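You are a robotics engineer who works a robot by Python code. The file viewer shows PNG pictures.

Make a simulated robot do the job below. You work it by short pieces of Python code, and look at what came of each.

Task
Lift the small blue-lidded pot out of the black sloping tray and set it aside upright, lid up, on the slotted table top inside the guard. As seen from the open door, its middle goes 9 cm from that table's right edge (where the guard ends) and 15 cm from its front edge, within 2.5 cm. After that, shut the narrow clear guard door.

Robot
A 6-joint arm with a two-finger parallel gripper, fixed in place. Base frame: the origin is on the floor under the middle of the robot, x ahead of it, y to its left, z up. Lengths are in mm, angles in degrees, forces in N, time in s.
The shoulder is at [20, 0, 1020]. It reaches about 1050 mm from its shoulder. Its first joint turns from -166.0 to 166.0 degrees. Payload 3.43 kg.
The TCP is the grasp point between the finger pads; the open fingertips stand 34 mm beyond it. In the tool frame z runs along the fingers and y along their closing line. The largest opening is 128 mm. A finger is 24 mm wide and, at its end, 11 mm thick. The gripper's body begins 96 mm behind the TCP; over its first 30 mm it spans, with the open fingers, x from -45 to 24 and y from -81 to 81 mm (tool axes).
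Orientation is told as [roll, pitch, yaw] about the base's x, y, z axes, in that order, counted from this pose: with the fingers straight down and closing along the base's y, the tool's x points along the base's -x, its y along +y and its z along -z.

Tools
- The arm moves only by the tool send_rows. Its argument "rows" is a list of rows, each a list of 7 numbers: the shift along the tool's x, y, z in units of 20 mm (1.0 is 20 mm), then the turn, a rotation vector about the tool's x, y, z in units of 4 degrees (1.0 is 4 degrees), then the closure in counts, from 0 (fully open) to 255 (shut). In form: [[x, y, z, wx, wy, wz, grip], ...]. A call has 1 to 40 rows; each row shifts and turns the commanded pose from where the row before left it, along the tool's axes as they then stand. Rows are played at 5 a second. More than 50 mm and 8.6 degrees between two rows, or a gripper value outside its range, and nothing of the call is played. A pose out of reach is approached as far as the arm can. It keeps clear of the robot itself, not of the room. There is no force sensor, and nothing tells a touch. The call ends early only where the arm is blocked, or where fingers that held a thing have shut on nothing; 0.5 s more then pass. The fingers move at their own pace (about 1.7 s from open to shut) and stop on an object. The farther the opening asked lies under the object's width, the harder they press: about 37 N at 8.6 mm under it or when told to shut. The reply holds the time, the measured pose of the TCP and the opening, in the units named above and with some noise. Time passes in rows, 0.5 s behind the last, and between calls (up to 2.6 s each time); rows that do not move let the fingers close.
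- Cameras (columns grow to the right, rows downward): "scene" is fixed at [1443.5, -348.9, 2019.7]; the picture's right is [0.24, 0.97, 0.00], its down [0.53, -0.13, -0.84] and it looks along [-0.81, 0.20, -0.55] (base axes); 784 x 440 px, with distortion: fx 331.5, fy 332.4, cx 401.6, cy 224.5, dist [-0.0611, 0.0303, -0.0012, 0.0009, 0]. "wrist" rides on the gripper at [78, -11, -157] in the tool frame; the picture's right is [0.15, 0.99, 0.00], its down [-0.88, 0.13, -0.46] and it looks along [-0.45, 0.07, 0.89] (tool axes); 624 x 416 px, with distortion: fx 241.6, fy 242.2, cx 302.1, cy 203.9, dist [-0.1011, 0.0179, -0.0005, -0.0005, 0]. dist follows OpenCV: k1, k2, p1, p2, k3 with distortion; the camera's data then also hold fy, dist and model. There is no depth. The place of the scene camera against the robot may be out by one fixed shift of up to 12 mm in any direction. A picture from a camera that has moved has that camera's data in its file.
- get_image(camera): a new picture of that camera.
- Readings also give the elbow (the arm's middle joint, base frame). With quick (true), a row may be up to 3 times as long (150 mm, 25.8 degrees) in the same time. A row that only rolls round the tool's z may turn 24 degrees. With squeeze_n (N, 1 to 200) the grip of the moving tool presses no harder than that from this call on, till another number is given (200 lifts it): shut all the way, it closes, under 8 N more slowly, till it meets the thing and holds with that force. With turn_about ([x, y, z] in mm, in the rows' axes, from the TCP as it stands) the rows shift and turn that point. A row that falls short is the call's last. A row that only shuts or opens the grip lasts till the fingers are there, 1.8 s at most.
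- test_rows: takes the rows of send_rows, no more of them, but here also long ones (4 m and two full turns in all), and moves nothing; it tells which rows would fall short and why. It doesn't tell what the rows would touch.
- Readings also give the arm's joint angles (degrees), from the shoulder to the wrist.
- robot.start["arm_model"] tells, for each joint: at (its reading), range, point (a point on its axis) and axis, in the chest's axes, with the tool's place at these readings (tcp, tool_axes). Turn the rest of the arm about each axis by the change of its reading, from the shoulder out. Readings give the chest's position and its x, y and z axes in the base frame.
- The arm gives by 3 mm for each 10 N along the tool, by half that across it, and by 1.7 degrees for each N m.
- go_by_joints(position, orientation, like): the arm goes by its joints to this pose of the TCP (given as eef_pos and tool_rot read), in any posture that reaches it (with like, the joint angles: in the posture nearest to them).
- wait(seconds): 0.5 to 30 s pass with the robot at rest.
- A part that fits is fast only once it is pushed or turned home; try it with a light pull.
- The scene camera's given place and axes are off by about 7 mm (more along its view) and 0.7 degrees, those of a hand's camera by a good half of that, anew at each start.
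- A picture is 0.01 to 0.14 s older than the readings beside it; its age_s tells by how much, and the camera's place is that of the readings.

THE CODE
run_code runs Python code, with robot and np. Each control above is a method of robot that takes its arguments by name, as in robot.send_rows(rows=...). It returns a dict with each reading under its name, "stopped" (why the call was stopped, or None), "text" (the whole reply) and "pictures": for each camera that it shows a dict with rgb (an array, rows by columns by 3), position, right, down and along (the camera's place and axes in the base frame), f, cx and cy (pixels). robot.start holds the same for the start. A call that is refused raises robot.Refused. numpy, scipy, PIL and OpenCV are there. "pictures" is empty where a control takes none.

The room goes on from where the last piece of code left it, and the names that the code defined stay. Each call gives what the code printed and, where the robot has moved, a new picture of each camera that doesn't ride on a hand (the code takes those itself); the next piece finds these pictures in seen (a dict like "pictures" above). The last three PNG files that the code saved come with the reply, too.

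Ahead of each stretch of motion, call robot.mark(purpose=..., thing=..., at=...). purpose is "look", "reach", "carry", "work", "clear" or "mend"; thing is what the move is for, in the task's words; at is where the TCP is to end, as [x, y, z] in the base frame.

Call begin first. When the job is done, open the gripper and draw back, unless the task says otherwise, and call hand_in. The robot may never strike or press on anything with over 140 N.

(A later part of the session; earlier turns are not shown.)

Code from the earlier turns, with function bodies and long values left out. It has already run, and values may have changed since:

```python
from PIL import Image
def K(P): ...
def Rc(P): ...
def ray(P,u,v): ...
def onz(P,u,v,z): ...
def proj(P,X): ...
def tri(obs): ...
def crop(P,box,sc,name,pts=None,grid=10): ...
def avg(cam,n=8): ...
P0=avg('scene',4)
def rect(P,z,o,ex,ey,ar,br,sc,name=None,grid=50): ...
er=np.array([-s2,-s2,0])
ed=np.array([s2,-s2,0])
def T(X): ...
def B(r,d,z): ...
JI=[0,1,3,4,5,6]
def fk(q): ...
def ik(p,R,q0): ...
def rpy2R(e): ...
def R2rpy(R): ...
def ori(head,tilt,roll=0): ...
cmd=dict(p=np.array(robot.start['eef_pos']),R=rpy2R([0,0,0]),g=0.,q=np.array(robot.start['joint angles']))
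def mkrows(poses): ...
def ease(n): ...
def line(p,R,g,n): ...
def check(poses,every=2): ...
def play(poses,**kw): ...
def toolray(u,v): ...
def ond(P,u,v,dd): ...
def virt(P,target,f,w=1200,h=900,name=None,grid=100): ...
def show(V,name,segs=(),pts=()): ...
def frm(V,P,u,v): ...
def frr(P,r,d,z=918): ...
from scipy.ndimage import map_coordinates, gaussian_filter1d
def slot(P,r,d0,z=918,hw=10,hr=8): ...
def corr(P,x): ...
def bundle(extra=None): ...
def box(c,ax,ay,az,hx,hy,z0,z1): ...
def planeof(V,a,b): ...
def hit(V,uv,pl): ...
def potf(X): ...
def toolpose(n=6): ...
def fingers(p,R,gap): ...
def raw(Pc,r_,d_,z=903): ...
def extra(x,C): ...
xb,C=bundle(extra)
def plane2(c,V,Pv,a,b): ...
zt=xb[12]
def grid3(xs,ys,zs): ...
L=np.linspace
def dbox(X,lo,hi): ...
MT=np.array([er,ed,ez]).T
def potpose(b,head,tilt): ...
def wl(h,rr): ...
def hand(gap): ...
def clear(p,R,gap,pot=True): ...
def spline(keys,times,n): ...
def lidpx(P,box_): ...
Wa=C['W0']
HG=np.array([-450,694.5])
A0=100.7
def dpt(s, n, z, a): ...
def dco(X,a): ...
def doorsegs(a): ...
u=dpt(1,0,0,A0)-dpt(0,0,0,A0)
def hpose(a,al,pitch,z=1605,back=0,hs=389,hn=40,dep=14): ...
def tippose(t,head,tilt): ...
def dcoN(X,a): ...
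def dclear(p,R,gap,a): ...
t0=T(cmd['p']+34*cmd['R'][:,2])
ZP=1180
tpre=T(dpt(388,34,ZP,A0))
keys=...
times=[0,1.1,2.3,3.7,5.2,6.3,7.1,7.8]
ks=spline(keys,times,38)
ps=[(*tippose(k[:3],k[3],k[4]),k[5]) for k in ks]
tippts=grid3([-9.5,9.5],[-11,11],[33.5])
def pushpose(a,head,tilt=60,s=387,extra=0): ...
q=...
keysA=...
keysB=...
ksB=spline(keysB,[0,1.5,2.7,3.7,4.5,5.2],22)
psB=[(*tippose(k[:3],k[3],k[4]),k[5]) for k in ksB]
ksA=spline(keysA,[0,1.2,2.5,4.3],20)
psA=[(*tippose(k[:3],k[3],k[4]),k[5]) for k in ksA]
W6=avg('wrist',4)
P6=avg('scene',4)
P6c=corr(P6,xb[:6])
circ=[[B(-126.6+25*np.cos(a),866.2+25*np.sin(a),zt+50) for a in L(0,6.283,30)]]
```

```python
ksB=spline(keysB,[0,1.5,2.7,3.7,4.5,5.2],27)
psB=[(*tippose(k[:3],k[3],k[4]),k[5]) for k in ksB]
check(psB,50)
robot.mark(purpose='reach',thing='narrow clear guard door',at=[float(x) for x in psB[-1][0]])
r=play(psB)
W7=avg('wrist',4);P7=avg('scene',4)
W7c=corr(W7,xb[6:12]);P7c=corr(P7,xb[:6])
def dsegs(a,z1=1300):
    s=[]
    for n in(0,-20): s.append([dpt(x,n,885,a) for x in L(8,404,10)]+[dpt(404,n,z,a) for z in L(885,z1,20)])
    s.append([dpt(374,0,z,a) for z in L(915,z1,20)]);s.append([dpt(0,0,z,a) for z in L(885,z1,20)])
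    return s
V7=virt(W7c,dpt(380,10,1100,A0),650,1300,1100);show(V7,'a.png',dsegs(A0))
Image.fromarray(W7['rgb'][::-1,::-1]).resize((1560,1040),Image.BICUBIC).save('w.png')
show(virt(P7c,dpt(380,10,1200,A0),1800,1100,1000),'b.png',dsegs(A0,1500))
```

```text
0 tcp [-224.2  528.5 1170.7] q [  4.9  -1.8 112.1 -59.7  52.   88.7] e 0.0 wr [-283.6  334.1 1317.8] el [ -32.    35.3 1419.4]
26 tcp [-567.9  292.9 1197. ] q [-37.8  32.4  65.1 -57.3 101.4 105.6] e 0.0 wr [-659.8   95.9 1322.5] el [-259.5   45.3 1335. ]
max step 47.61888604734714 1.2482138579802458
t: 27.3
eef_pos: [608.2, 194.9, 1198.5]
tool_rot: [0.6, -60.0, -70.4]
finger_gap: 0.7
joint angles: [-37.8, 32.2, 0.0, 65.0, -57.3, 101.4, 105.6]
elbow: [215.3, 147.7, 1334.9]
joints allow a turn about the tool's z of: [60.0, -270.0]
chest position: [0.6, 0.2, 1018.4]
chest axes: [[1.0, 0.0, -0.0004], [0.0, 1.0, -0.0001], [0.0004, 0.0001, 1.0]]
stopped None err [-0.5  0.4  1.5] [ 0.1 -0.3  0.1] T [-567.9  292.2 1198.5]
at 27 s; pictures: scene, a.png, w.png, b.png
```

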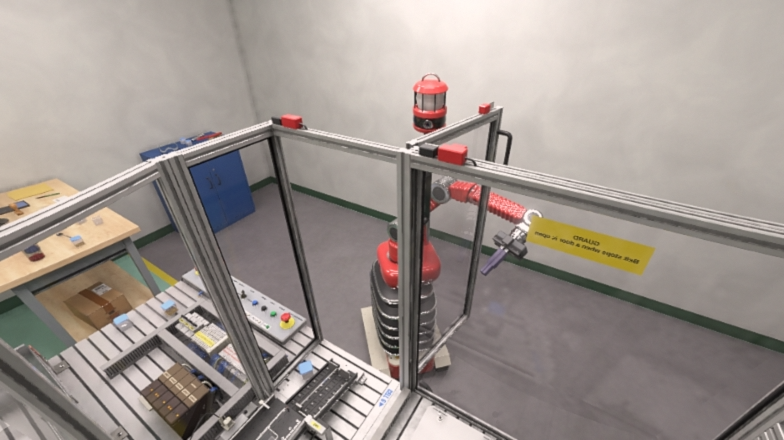

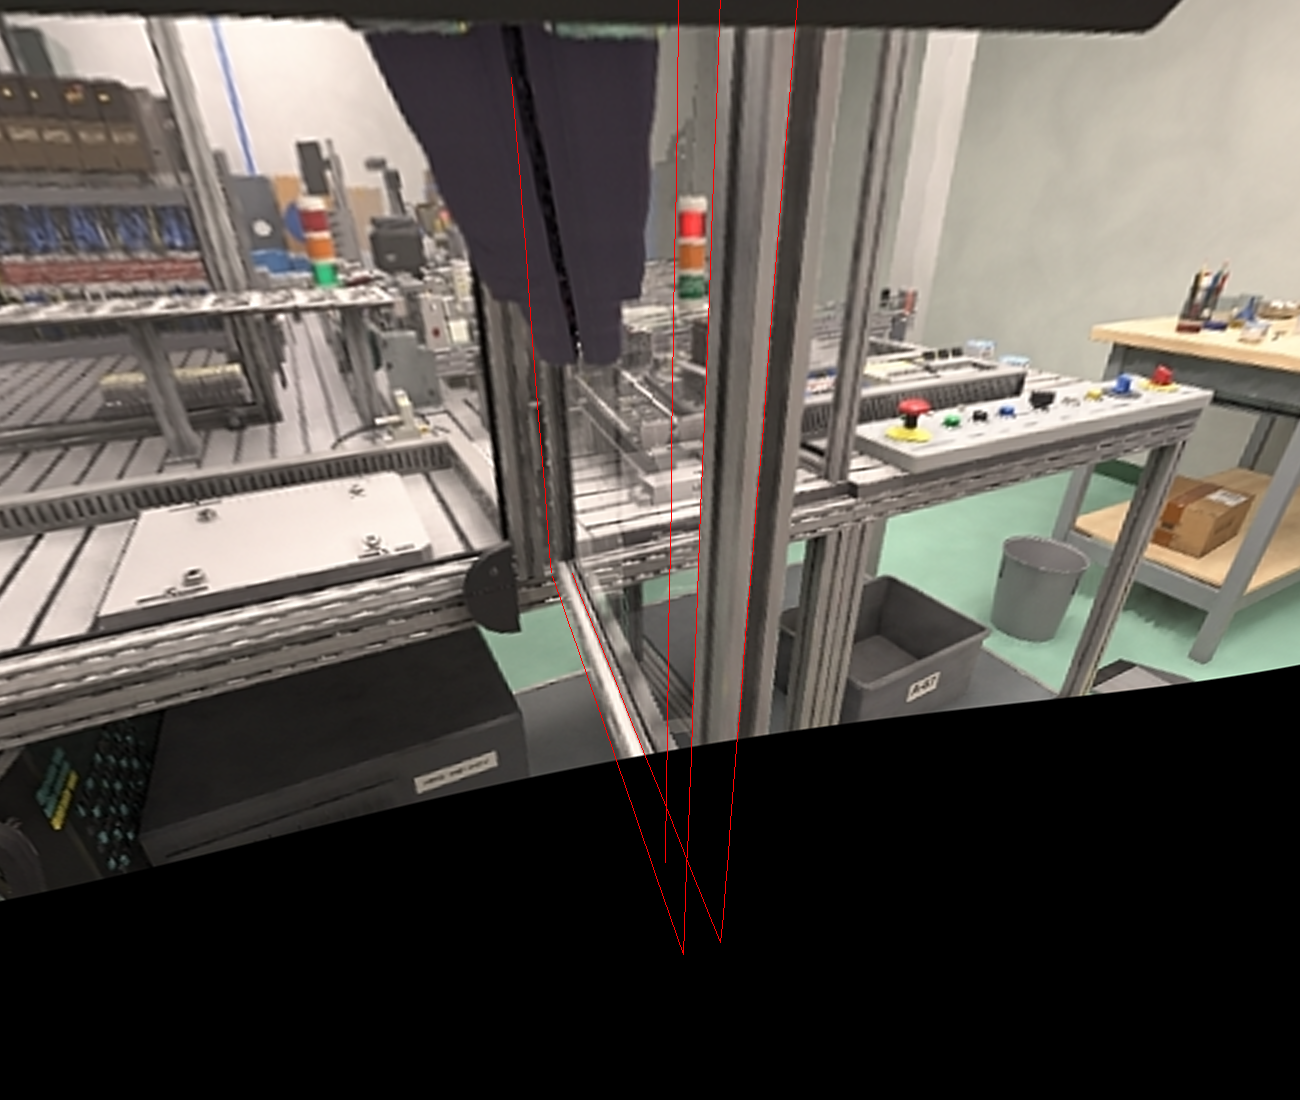

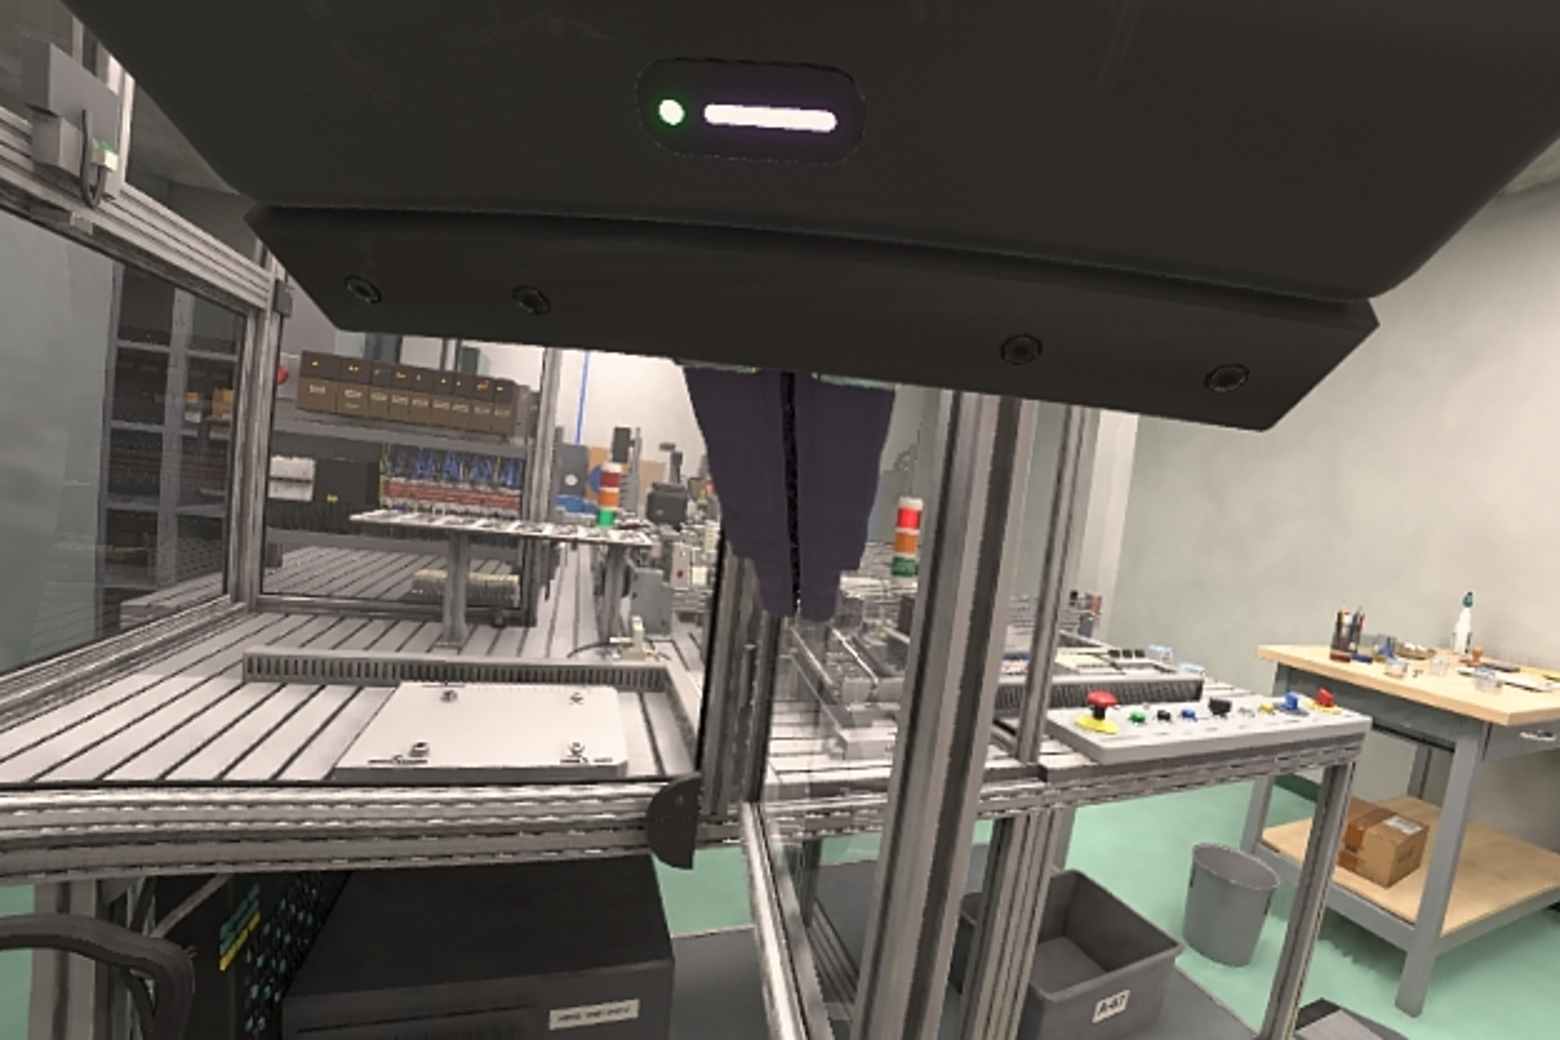

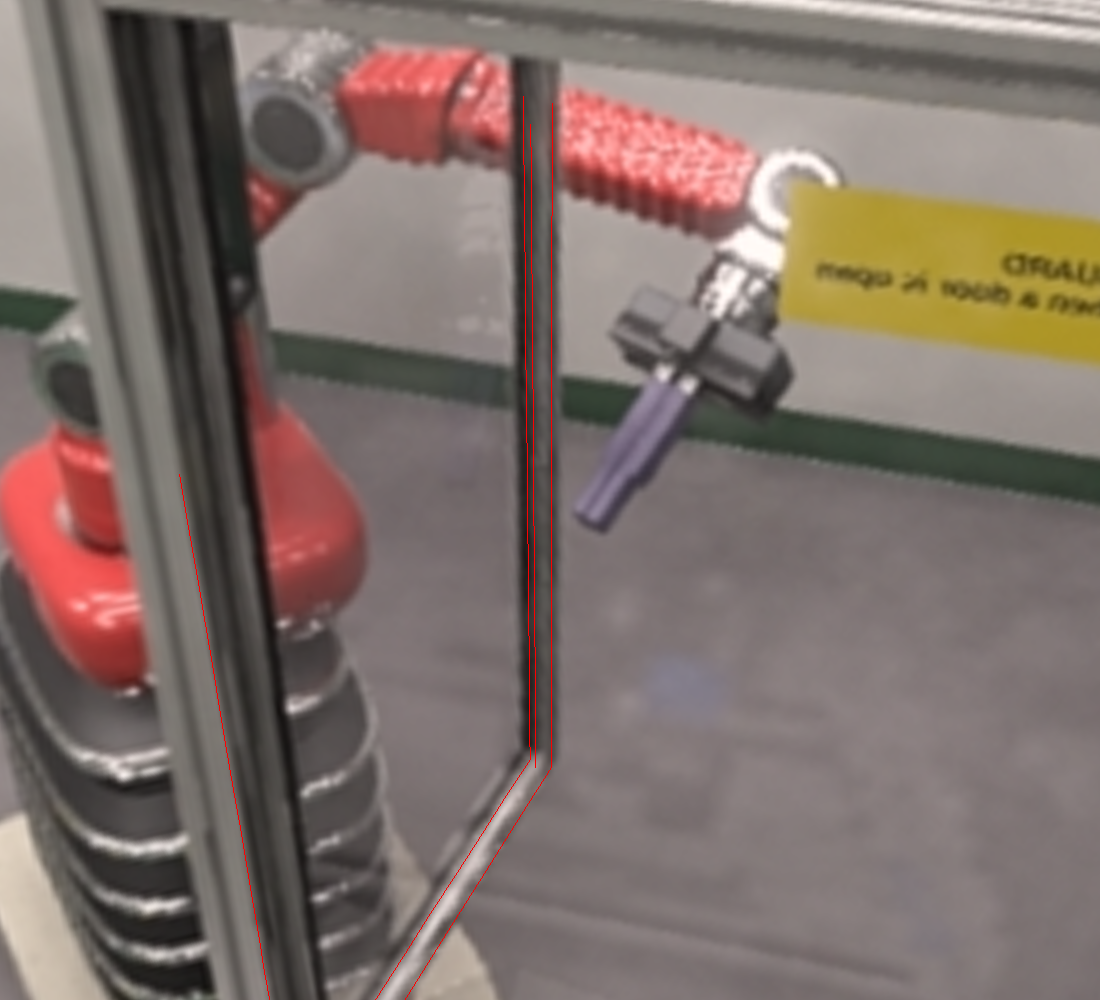

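```python
V7b=virt(W7c,dpt(400,-10,1150,A0),1600,1100,900,'a.png')
VP7=virt(P7c,dpt(400,10,1180,A0),7000,1100,900)
p7,R7=np.array(r['eef_pos']),rpy2R(r['tool_rot'])
show(VP7,'b.png',fingers(p7,R7,0.7))
V7h=virt(W7c,dpt(0,0,960,A0),2200,1000,1000);show(V7h,'c.png',pts=[dpt(0,0,z,A0) for z in(885,930,1000,1060)])
print(dco(W7c['position'],A0))
```

```text
[ 585.2   72.4 1210.5]
at 27 s; pictures: a.png, b.png, c.png
```

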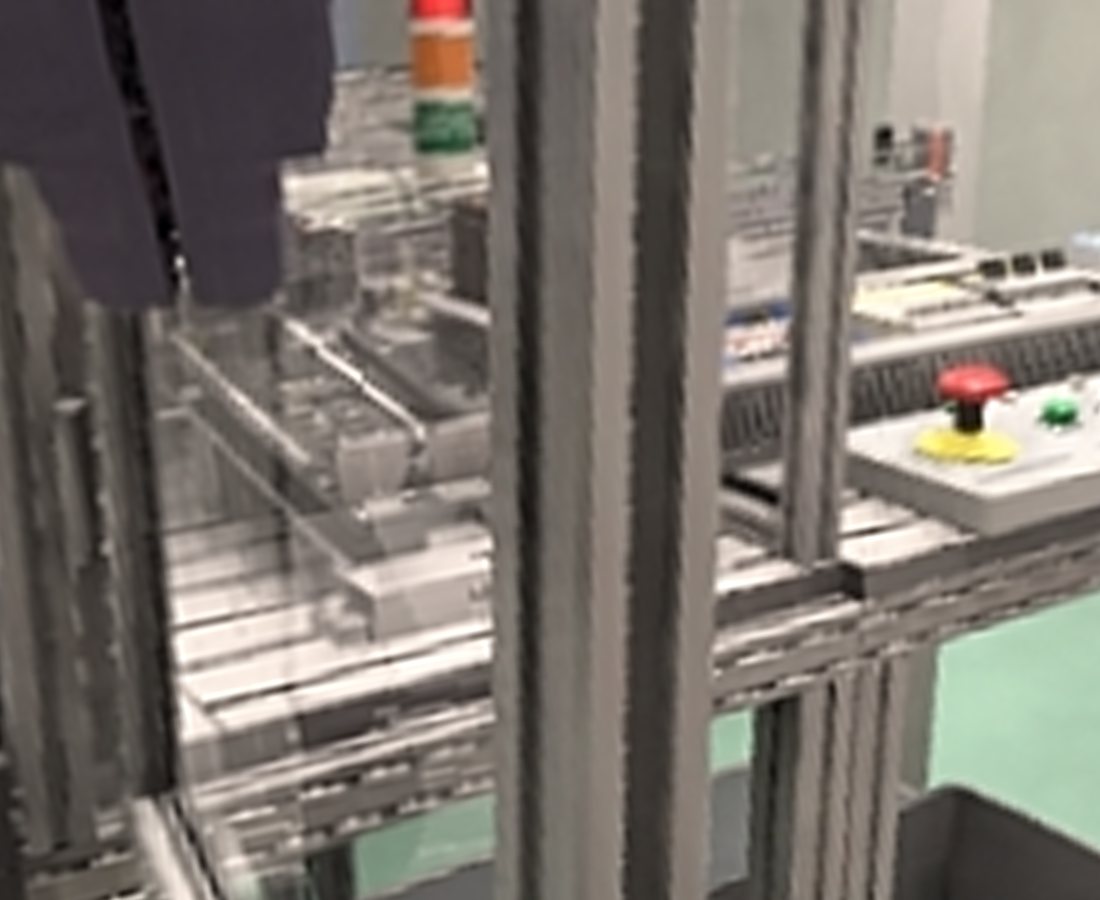

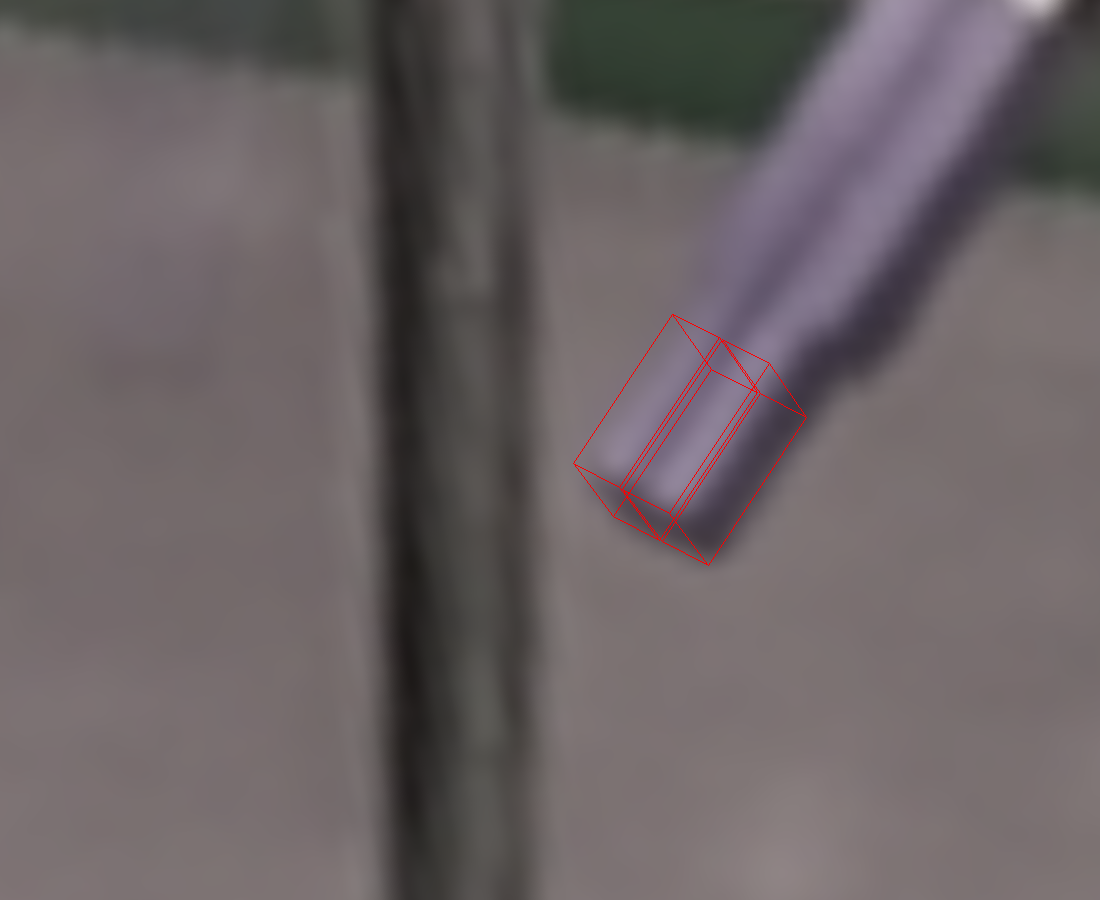

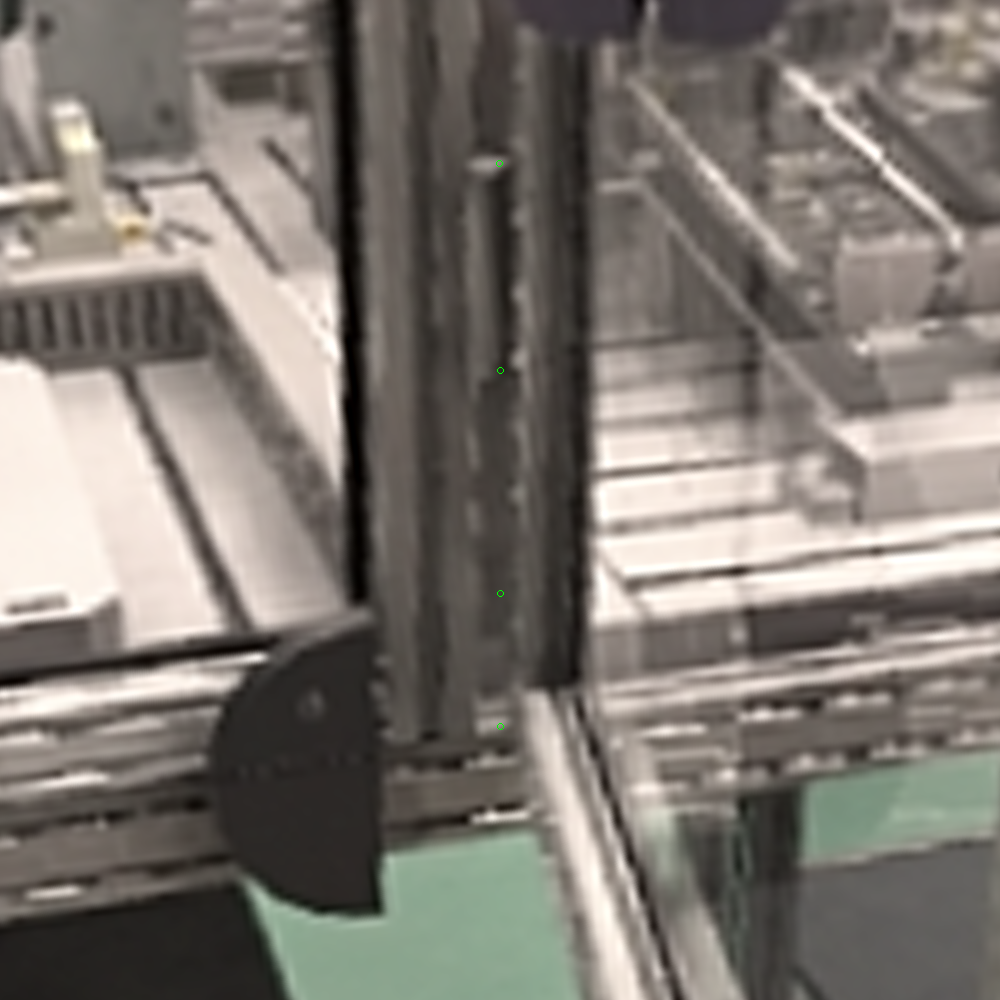

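```python
def vert(o1,d1,o2,d2):
    t=np.linalg.solve(np.array([d1[:2],-d2[:2]]).T,(o2-o1)[:2]);return o1+d1*t[0]
X=vert(*ray(V7b,592,450),*ray(VP7,533,450));print('outer corner',dco(X,A0),T(X))
nn=dpt(0,1,0,A0)-dpt(0,0,0,A0)
print('hinge-side corner',dco(hit(V7b,(492,450),(X,nn)),A0),'inner corner',dco(hit(V7b,(722,450),(X,u)),A0))
Xi=vert(*ray(V7b,722,450),*ray(Wa,398,252));print('inner via W0',dco(Xi,A0))
Xh=hit(V7h,(487,165),(B(0,692,0),ed));print('hinge pin',T(Xh))
HG=np.array([-452.,693.]);v=T(X)[:2]-HG;SL=np.linalg.norm(v);A1=np.degrees(np.arctan2(-v[1],v[0]));print(SL,A1)
tipnow=cmd['p']+34*cmd['R'][:,2];v=T(tipnow)[:2]-HG;print(np.linalg.norm(v),np.degrees(np.arctan2(-v[1],v[0])))
```

```text
outer corner [ 423.9   -4.7 1157.1] [-524.   277.1 1157.1]
hinge-side corner [ 392.5   -4.7 1148.6] inner corner [ 423.9  -22.2 1155. ]
inner via W0 [ 402.8  -34.5 1147.8]
hinge pin [-454.5  692.  1060.5]
422.05654667484635 99.82659349352384
387.50437000398364 105.48334384750027
at 27 s; pictures: none, as the robot has not moved
```

```python
# start angle whose push pose is the present pose
from scipy.optimize import minimize
o=minimize(lambda x:np.linalg.norm(pushpose(x[0],-70,s=x[1])[0]-cmd['p'])**2,[104,388],method='Nelder-Mead');a_s,s_s=o.x;print(o.x,o.fun)
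ps=[]
for e in ease(36):
    ps.append((*pushpose(a_s+(3-a_s)*e,-70+12*e,s=s_s+(396-s_s)*min(1,e*3)),255))
check(ps,5);tr=robot.test_rows(rows=mkrows(ps));print(tr['text'])
assert 'every row' in tr['text']
robot.mark(purpose='work',thing='narrow clear guard door',at=[float(x) for x in pushpose(0,-58,s=396)[0]])
r=play(ps)
W8=avg('wrist',4);P8=avg('scene',4)
W8c=corr(W8,xb[6:12]);P8c=corr(P8,xb[:6])
Image.fromarray(W8['rgb'][::-1,::-1]).resize((1560,1040),Image.BICUBIC).save('w.png')
crop(P8,(240,95,440,200),7,'a.png');crop(P8,(270,230,430,400),7,'b.png')
```

```text
[103.8 387.3] 9.666655657047425e-10
0 tcp [-566.4  292.4 1197. ] q [-37.8  32.1  65.6 -57.2 101.3 105.8] e 0.0 wr [-658.2   95.4 1322.5] el [-258.    44.9 1336.2]
5 tcp [-518.5  280.5 1197. ] q [-38.5  23.5  78.8 -56.6  98.6 109.6] e 0.0 wr [-607.3   82.1 1322.5] el [-209.    36.5 1369.1]
10 tcp [-415.2  275.4 1197. ] q [-37.9   7.7 100.4 -56.8  93.5 113.3] e 0.0 wr [-497.7   74.3 1322.5] el [-106.6   25.7 1409.4]
15 tcp [-283.9  311.5 1197. ] q [-29.9 -10.9 120.3 -60.1  84.4 109.3] e 0.0 wr [-358.2  107.3 1322.5] el [  20.2    4.9 1418.7]
20 tcp [-167.   399.3 1197. ] q [ -5.8 -22.3 129.6 -64.6  63.   95.2] e 0.0 wr [-232.4  192.  1322.5] el [  74.   -57.8 1403.8]
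25 tcp [ -94.7  511.  1197. ] q [ 19.4 -16.5 125.2 -65.   38.7  82.6] e 0.0 wr [-151.9  301.3 1322.5] el [  18.1  -53.3 1413.3]
30 tcp [ -67.8  602.  1197. ] q [ 29.5  -5.8 115.6 -63.   28.3  75.5] e 0.0 wr [-119.1  390.8 1322.5] el [ -14.1   13.5 1420.3]
35 tcp [ -63.5  637.4 1197. ] q [ 31.6  -1.3 110.8 -61.2  26.1  72.5] e 0.0 wr [-112.4  425.6 1322.5] el [ -21.5   44.5 1419.1]
max step 29.581596952284176 0.49948559670782183
every row is in reach
t: 34.8
eef_pos: [495.8, -405.3, 1199.1]
tool_rot: [-0.1, -59.7, -58.1]
finger_gap: 0.7
joint angles: [31.6, -1.3, 0.0, 110.2, -59.5, 26.6, 70.8]
elbow: [48.6, -17.0, 1421.0]
joints allow a turn about the tool's z of: [100.0, -240.0]
chest position: [0.4, 0.1, 1018.4]
chest axes: [[1.0, 0.0, -0.0002], [0.0, 1.0, 0.0], [0.0002, 0.0, 1.0]]
stopped None err [0.2 0.5 2.1] [ 0.2  0.2 -0.2] T [ -64.   637.2 1199.1]
at 35 s; pictures: scene, w.png, a.png, b.png
```

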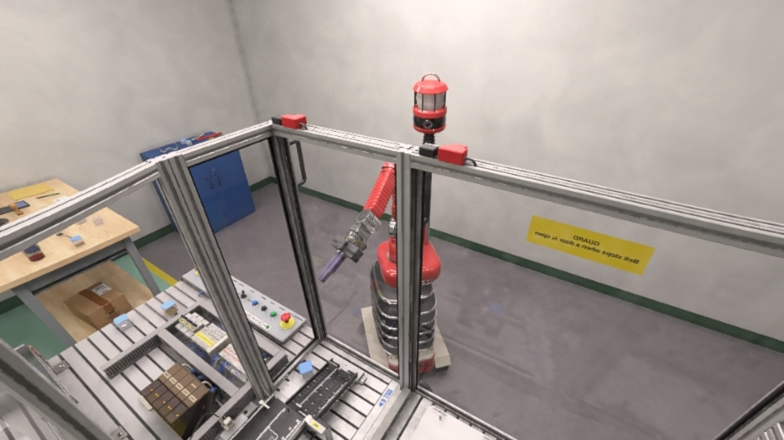

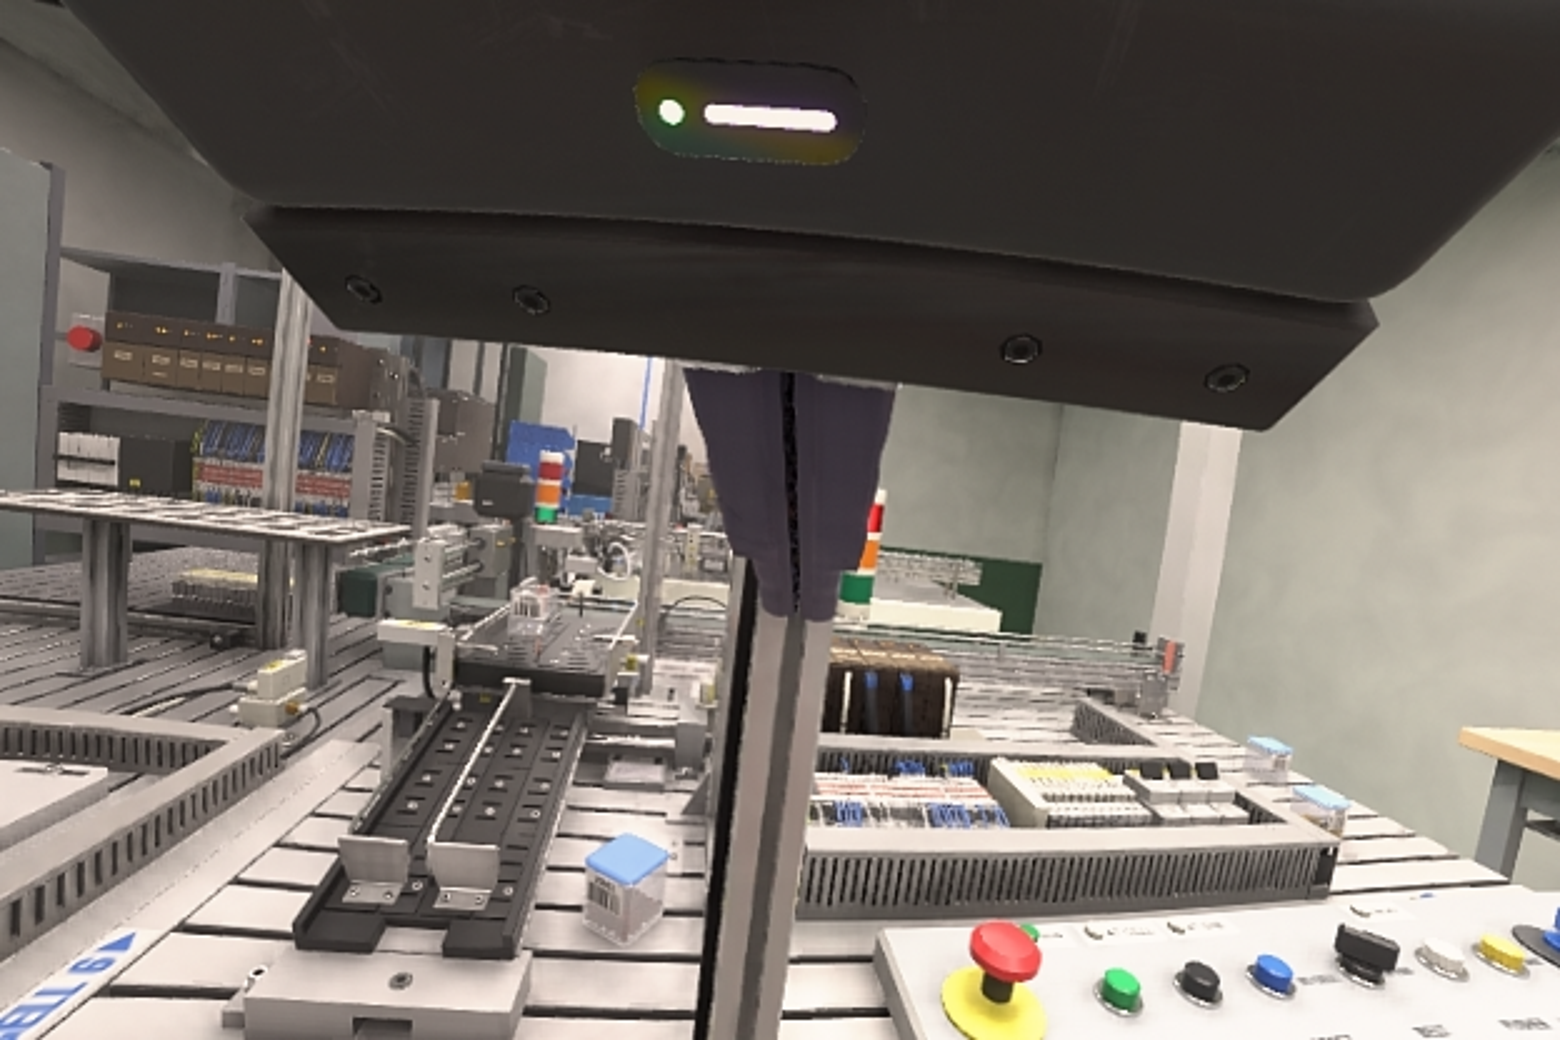

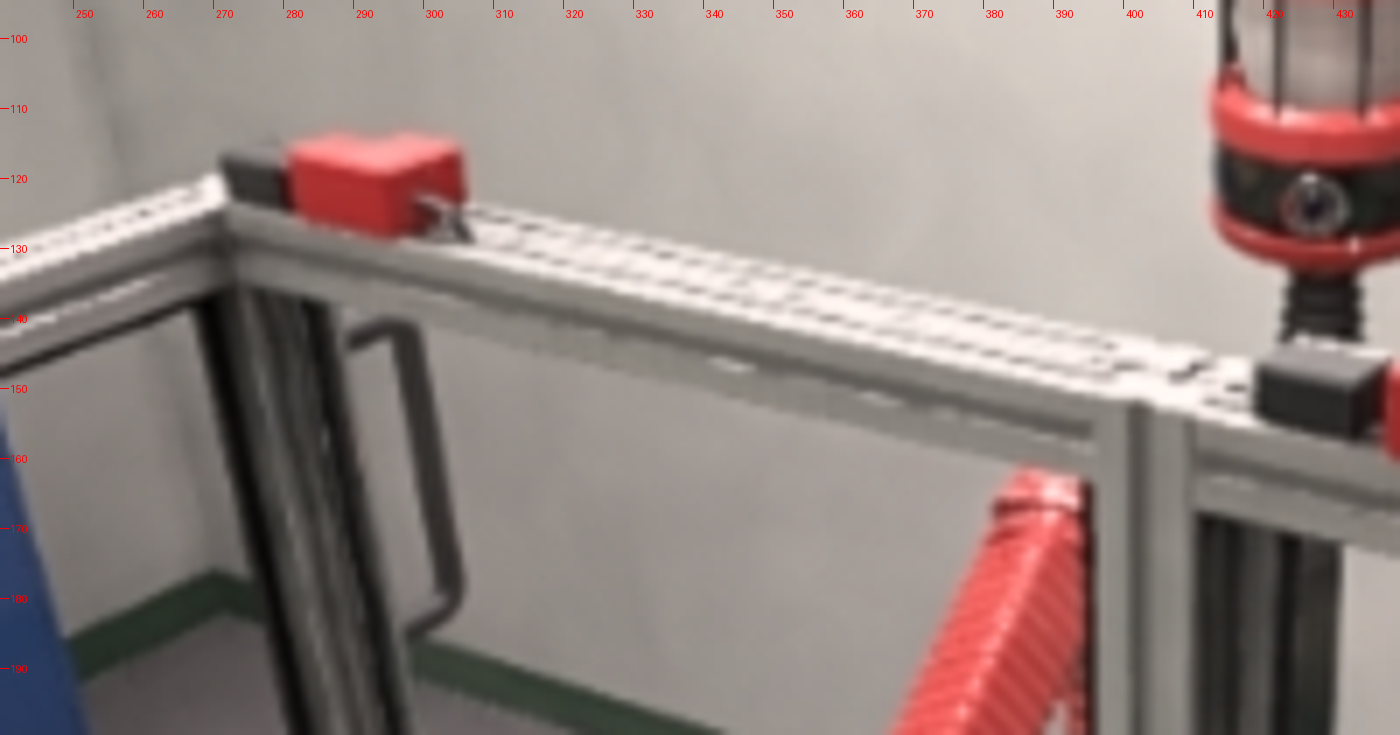

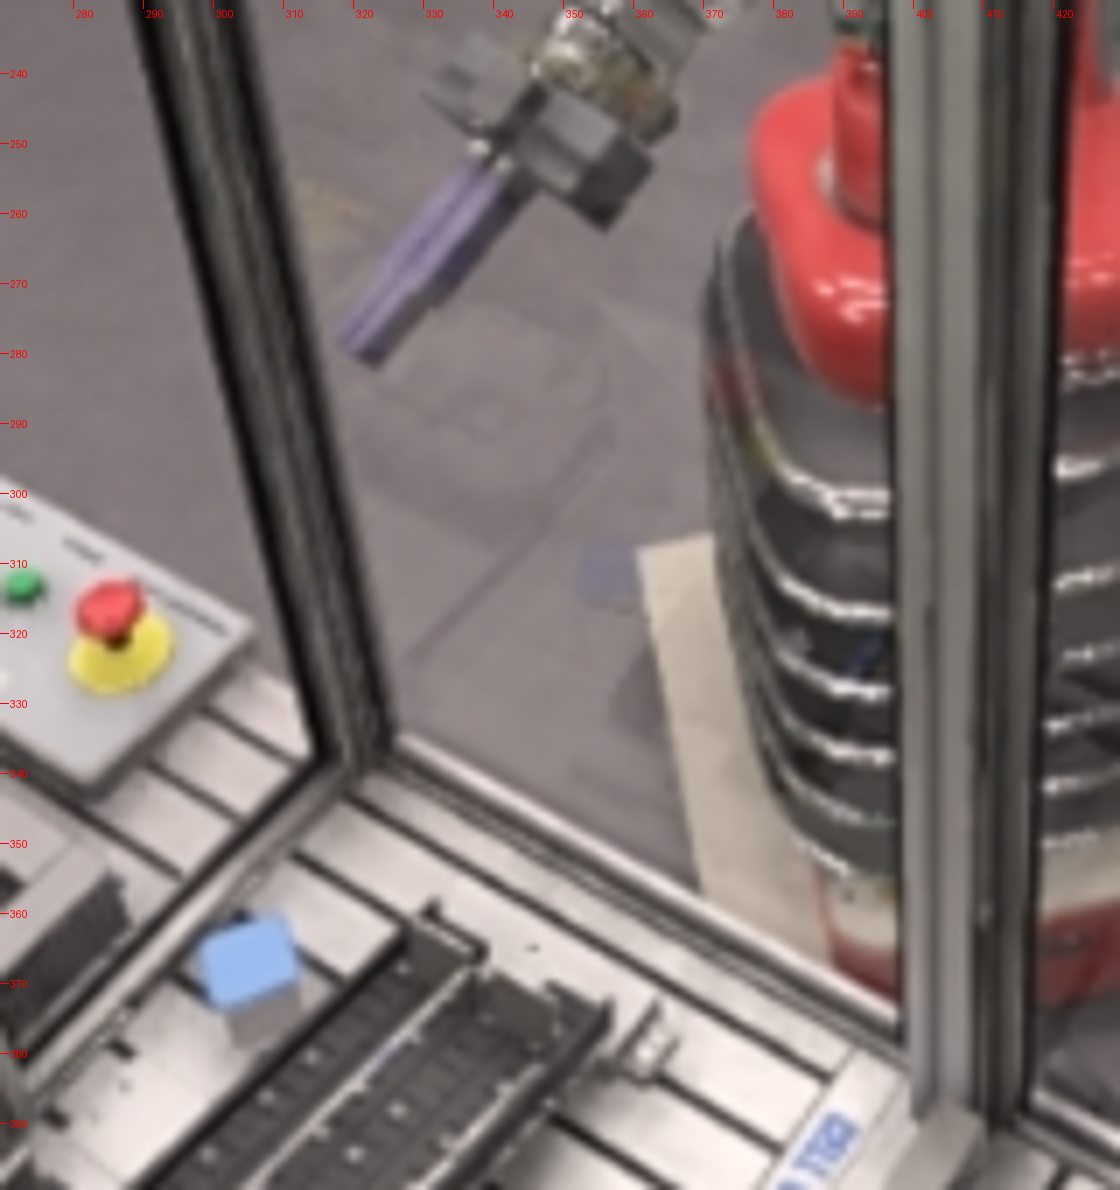

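```python
rect(P8c,915,(0,0),er,ed,(-720,0),(640,800),2,'a.png',20)
a=rect(P8c,1782,(0,0),er,ed,(-620,0),(640,780),2.5,None,20);b=rect(C['P0'],1782,(0,0),er,ed,(-620,0),(640,780),2.5,None,20)
Image.fromarray(np.vstack([a,b])).save('b.png')
g=P8['rgb'].astype(float).mean(2)
def prof(P,g,rr,z,ds): return np.mean([map_coordinates(g,proj(P,[B(x,d,z) for d in ds]).T[::-1],order=1) for x in np.arange(rr-10,rr+10)],0)
for rr in(-110,-160,-210,-260,-310,-360,-520,-580,-640):
    ds=np.arange(680,712,.25);pr=prof(P8c,g,rr,915,ds);ds2=np.arange(730,750,.25);p2_=prof(P8c,g,rr,zt,ds2)
    print(rr,'rail highlight',ds[np.argmax(pr)],'slot',ds2[np.argmin(p2_)])
g0=P0['rgb'].astype(float).mean(2)
for rr in(-180,-230,-280,-330,-380,-560,-600):
    ds=np.arange(670,730,.25)
    print(rr,'top outer edge now',ds[np.argmax(np.gradient(gaussian_filter1d(prof(P8c,g,rr,1782,ds),6))[:150])],'at start',ds[np.argmax(np.gradient(gaussian_filter1d(prof(P8c,g0,rr,1782,ds),6)))])
im=np.hstack([W6['rgb'][::-1,::-1][160:230,335:385],W7['rgb'][::-1,::-1][180:250,340:390],W8['rgb'][::-1,::-1][185:255,320:370]]);Image.fromarray(im).resize((1200,560),Image.BICUBIC).save('c.png')
```

```text
-110 rail highlight 699.0 slot 740.25
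-160 rail highlight 699.25 slot 740.75
-210 rail highlight 699.5 slot 740.5
-260 rail highlight 699.75 slot 740.5
-310 rail highlight 699.25 slot 741.0
-360 rail highlight 699.75 slot 740.75
-520 rail highlight 700.25 slot 730.0
-580 rail highlight 700.0 slot 735.75
-640 rail highlight 700.5 slot 730.0
-180 top outer edge now 706.0 at start 727.75
-230 top outer edge now 690.75 at start 715.25
-280 top outer edge now 692.0 at start 714.5
-330 top outer edge now 707.25 at start 727.5
-380 top outer edge now 706.5 at start 714.75
-560 top outer edge now 703.5 at start 696.25
-600 top outer edge now 691.0 at start 727.5
at 35 s; pictures: a.png, b.png, c.png
```

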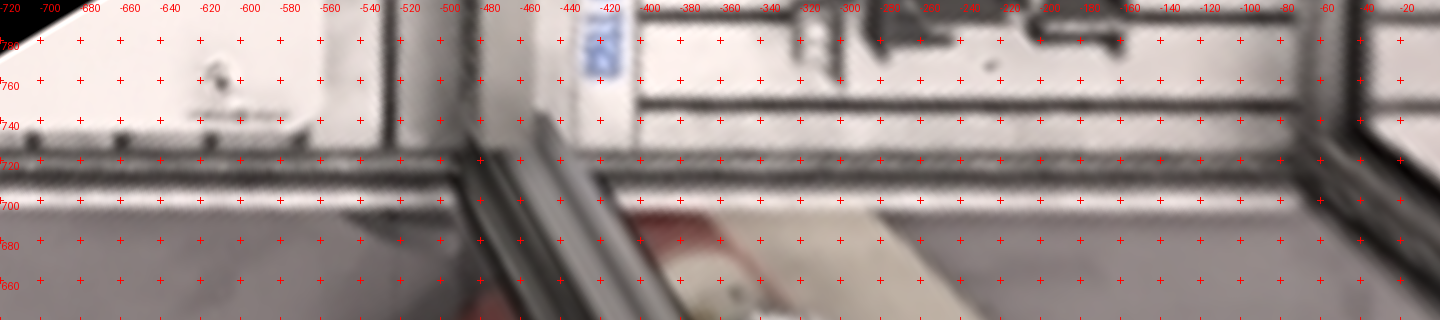

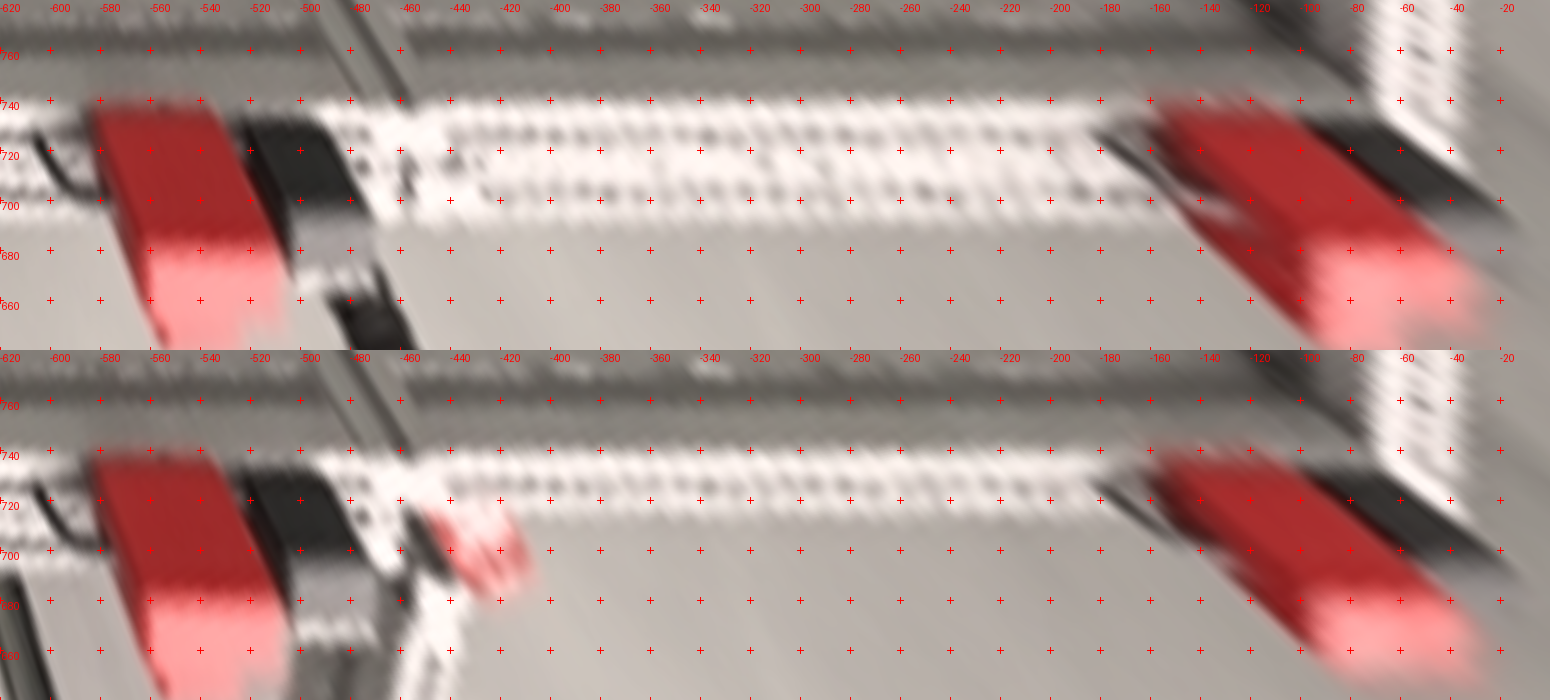

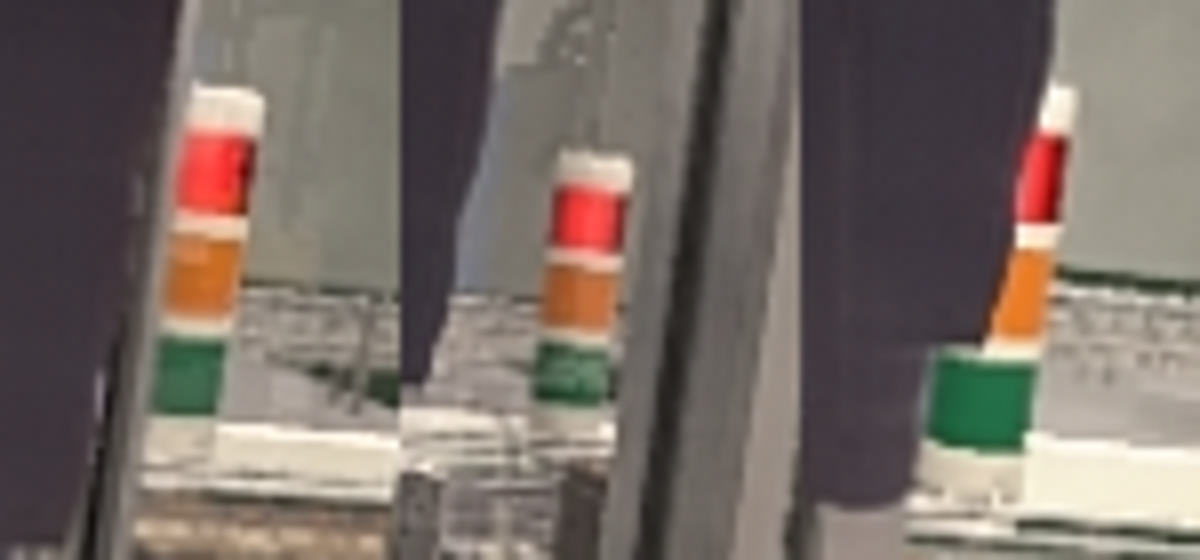

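```python
pe=B(-110,505,1225)
ps=line(pe,cmd['R'],0,10);check(ps,5)
robot.mark(purpose='clear',thing='narrow clear guard door',at=[float(x) for x in pe])
r=play(ps,squeeze_n=200)
W9=avg('wrist',4);P9=avg('scene',4)
W9c=corr(W9,xb[6:12]);P9c=corr(P9,xb[:6])
Image.fromarray(W9['rgb'][::-1,::-1]).resize((1560,1040),Image.BICUBIC).save('w.png')
g=P9['rgb'].astype(float).mean(2);ds=np.arange(680,712,.25)
print([ds[np.argmax(prof(P9c,g,rr,915,ds))] for rr in(-110,-210,-360,-580)])
pl_=T(onz(P9c,*lidpx(P9,(290,355,320,385)),zt+49));print('from right edge',-36.5-pl_[0],'from front',pl_[1]-716.2)
df=np.abs(P9['rgb'].astype(int)-P0['rgb']).max(2);Image.fromarray(np.clip(df*4,0,255).astype(np.uint8)).resize((1568,880)).save('d.png')
```

```text
0 tcp [ -64.8  633.7 1197.8] q [ 31.3  -1.8 111.2 -61.2  26.4  72.6] e 0.0 wr [-113.7  421.9 1323.3] el [ -20.8   41.1 1419.4]
5 tcp [ -93.6  551.6 1215.1] q [ 23.5 -12.4 119.1 -60.8  34.2  74.9] e 0.0 wr [-142.5  339.8 1340.7] el [   2.7  -28.8 1417.6]
9 tcp [-110.  505. 1225.] q [ 17.6 -18.  122.3 -60.2  40.3  76.2] e 0.0 wr [-158.9  293.2 1350.5] el [  24.7  -61.  1411.2]
max step 21.182848081584975 1.0564341313401028e-14
t: 37.1
eef_pos: [435.4, -279.1, 1226.2]
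tool_rot: [-0.3, -59.9, -57.8]
finger_gap: 128.1
joint angles: [17.3, -17.9, 0.0, 121.9, -60.1, 40.9, 76.0]
elbow: [-59.9, 23.6, 1412.1]
joints allow a turn about the tool's z of: [90.0, -240.0]
chest position: [0.3, 0.1, 1018.4]
chest axes: [[1.0, 0.0, -0.0001], [0.0, 1.0, 0.0], [0.0001, 0.0, 1.0]]
stopped None err [0.5 0.2 1.2] [ 0.   0.2 -0.1] T [-110.5  505.2 1226.2]
[np.float64(699.0), np.float64(699.5), np.float64(699.75), np.float64(700.25)]
from right edge 85.26146248441857 from front 150.42668346272694
at 37 s; pictures: scene, w.png, d.png
```

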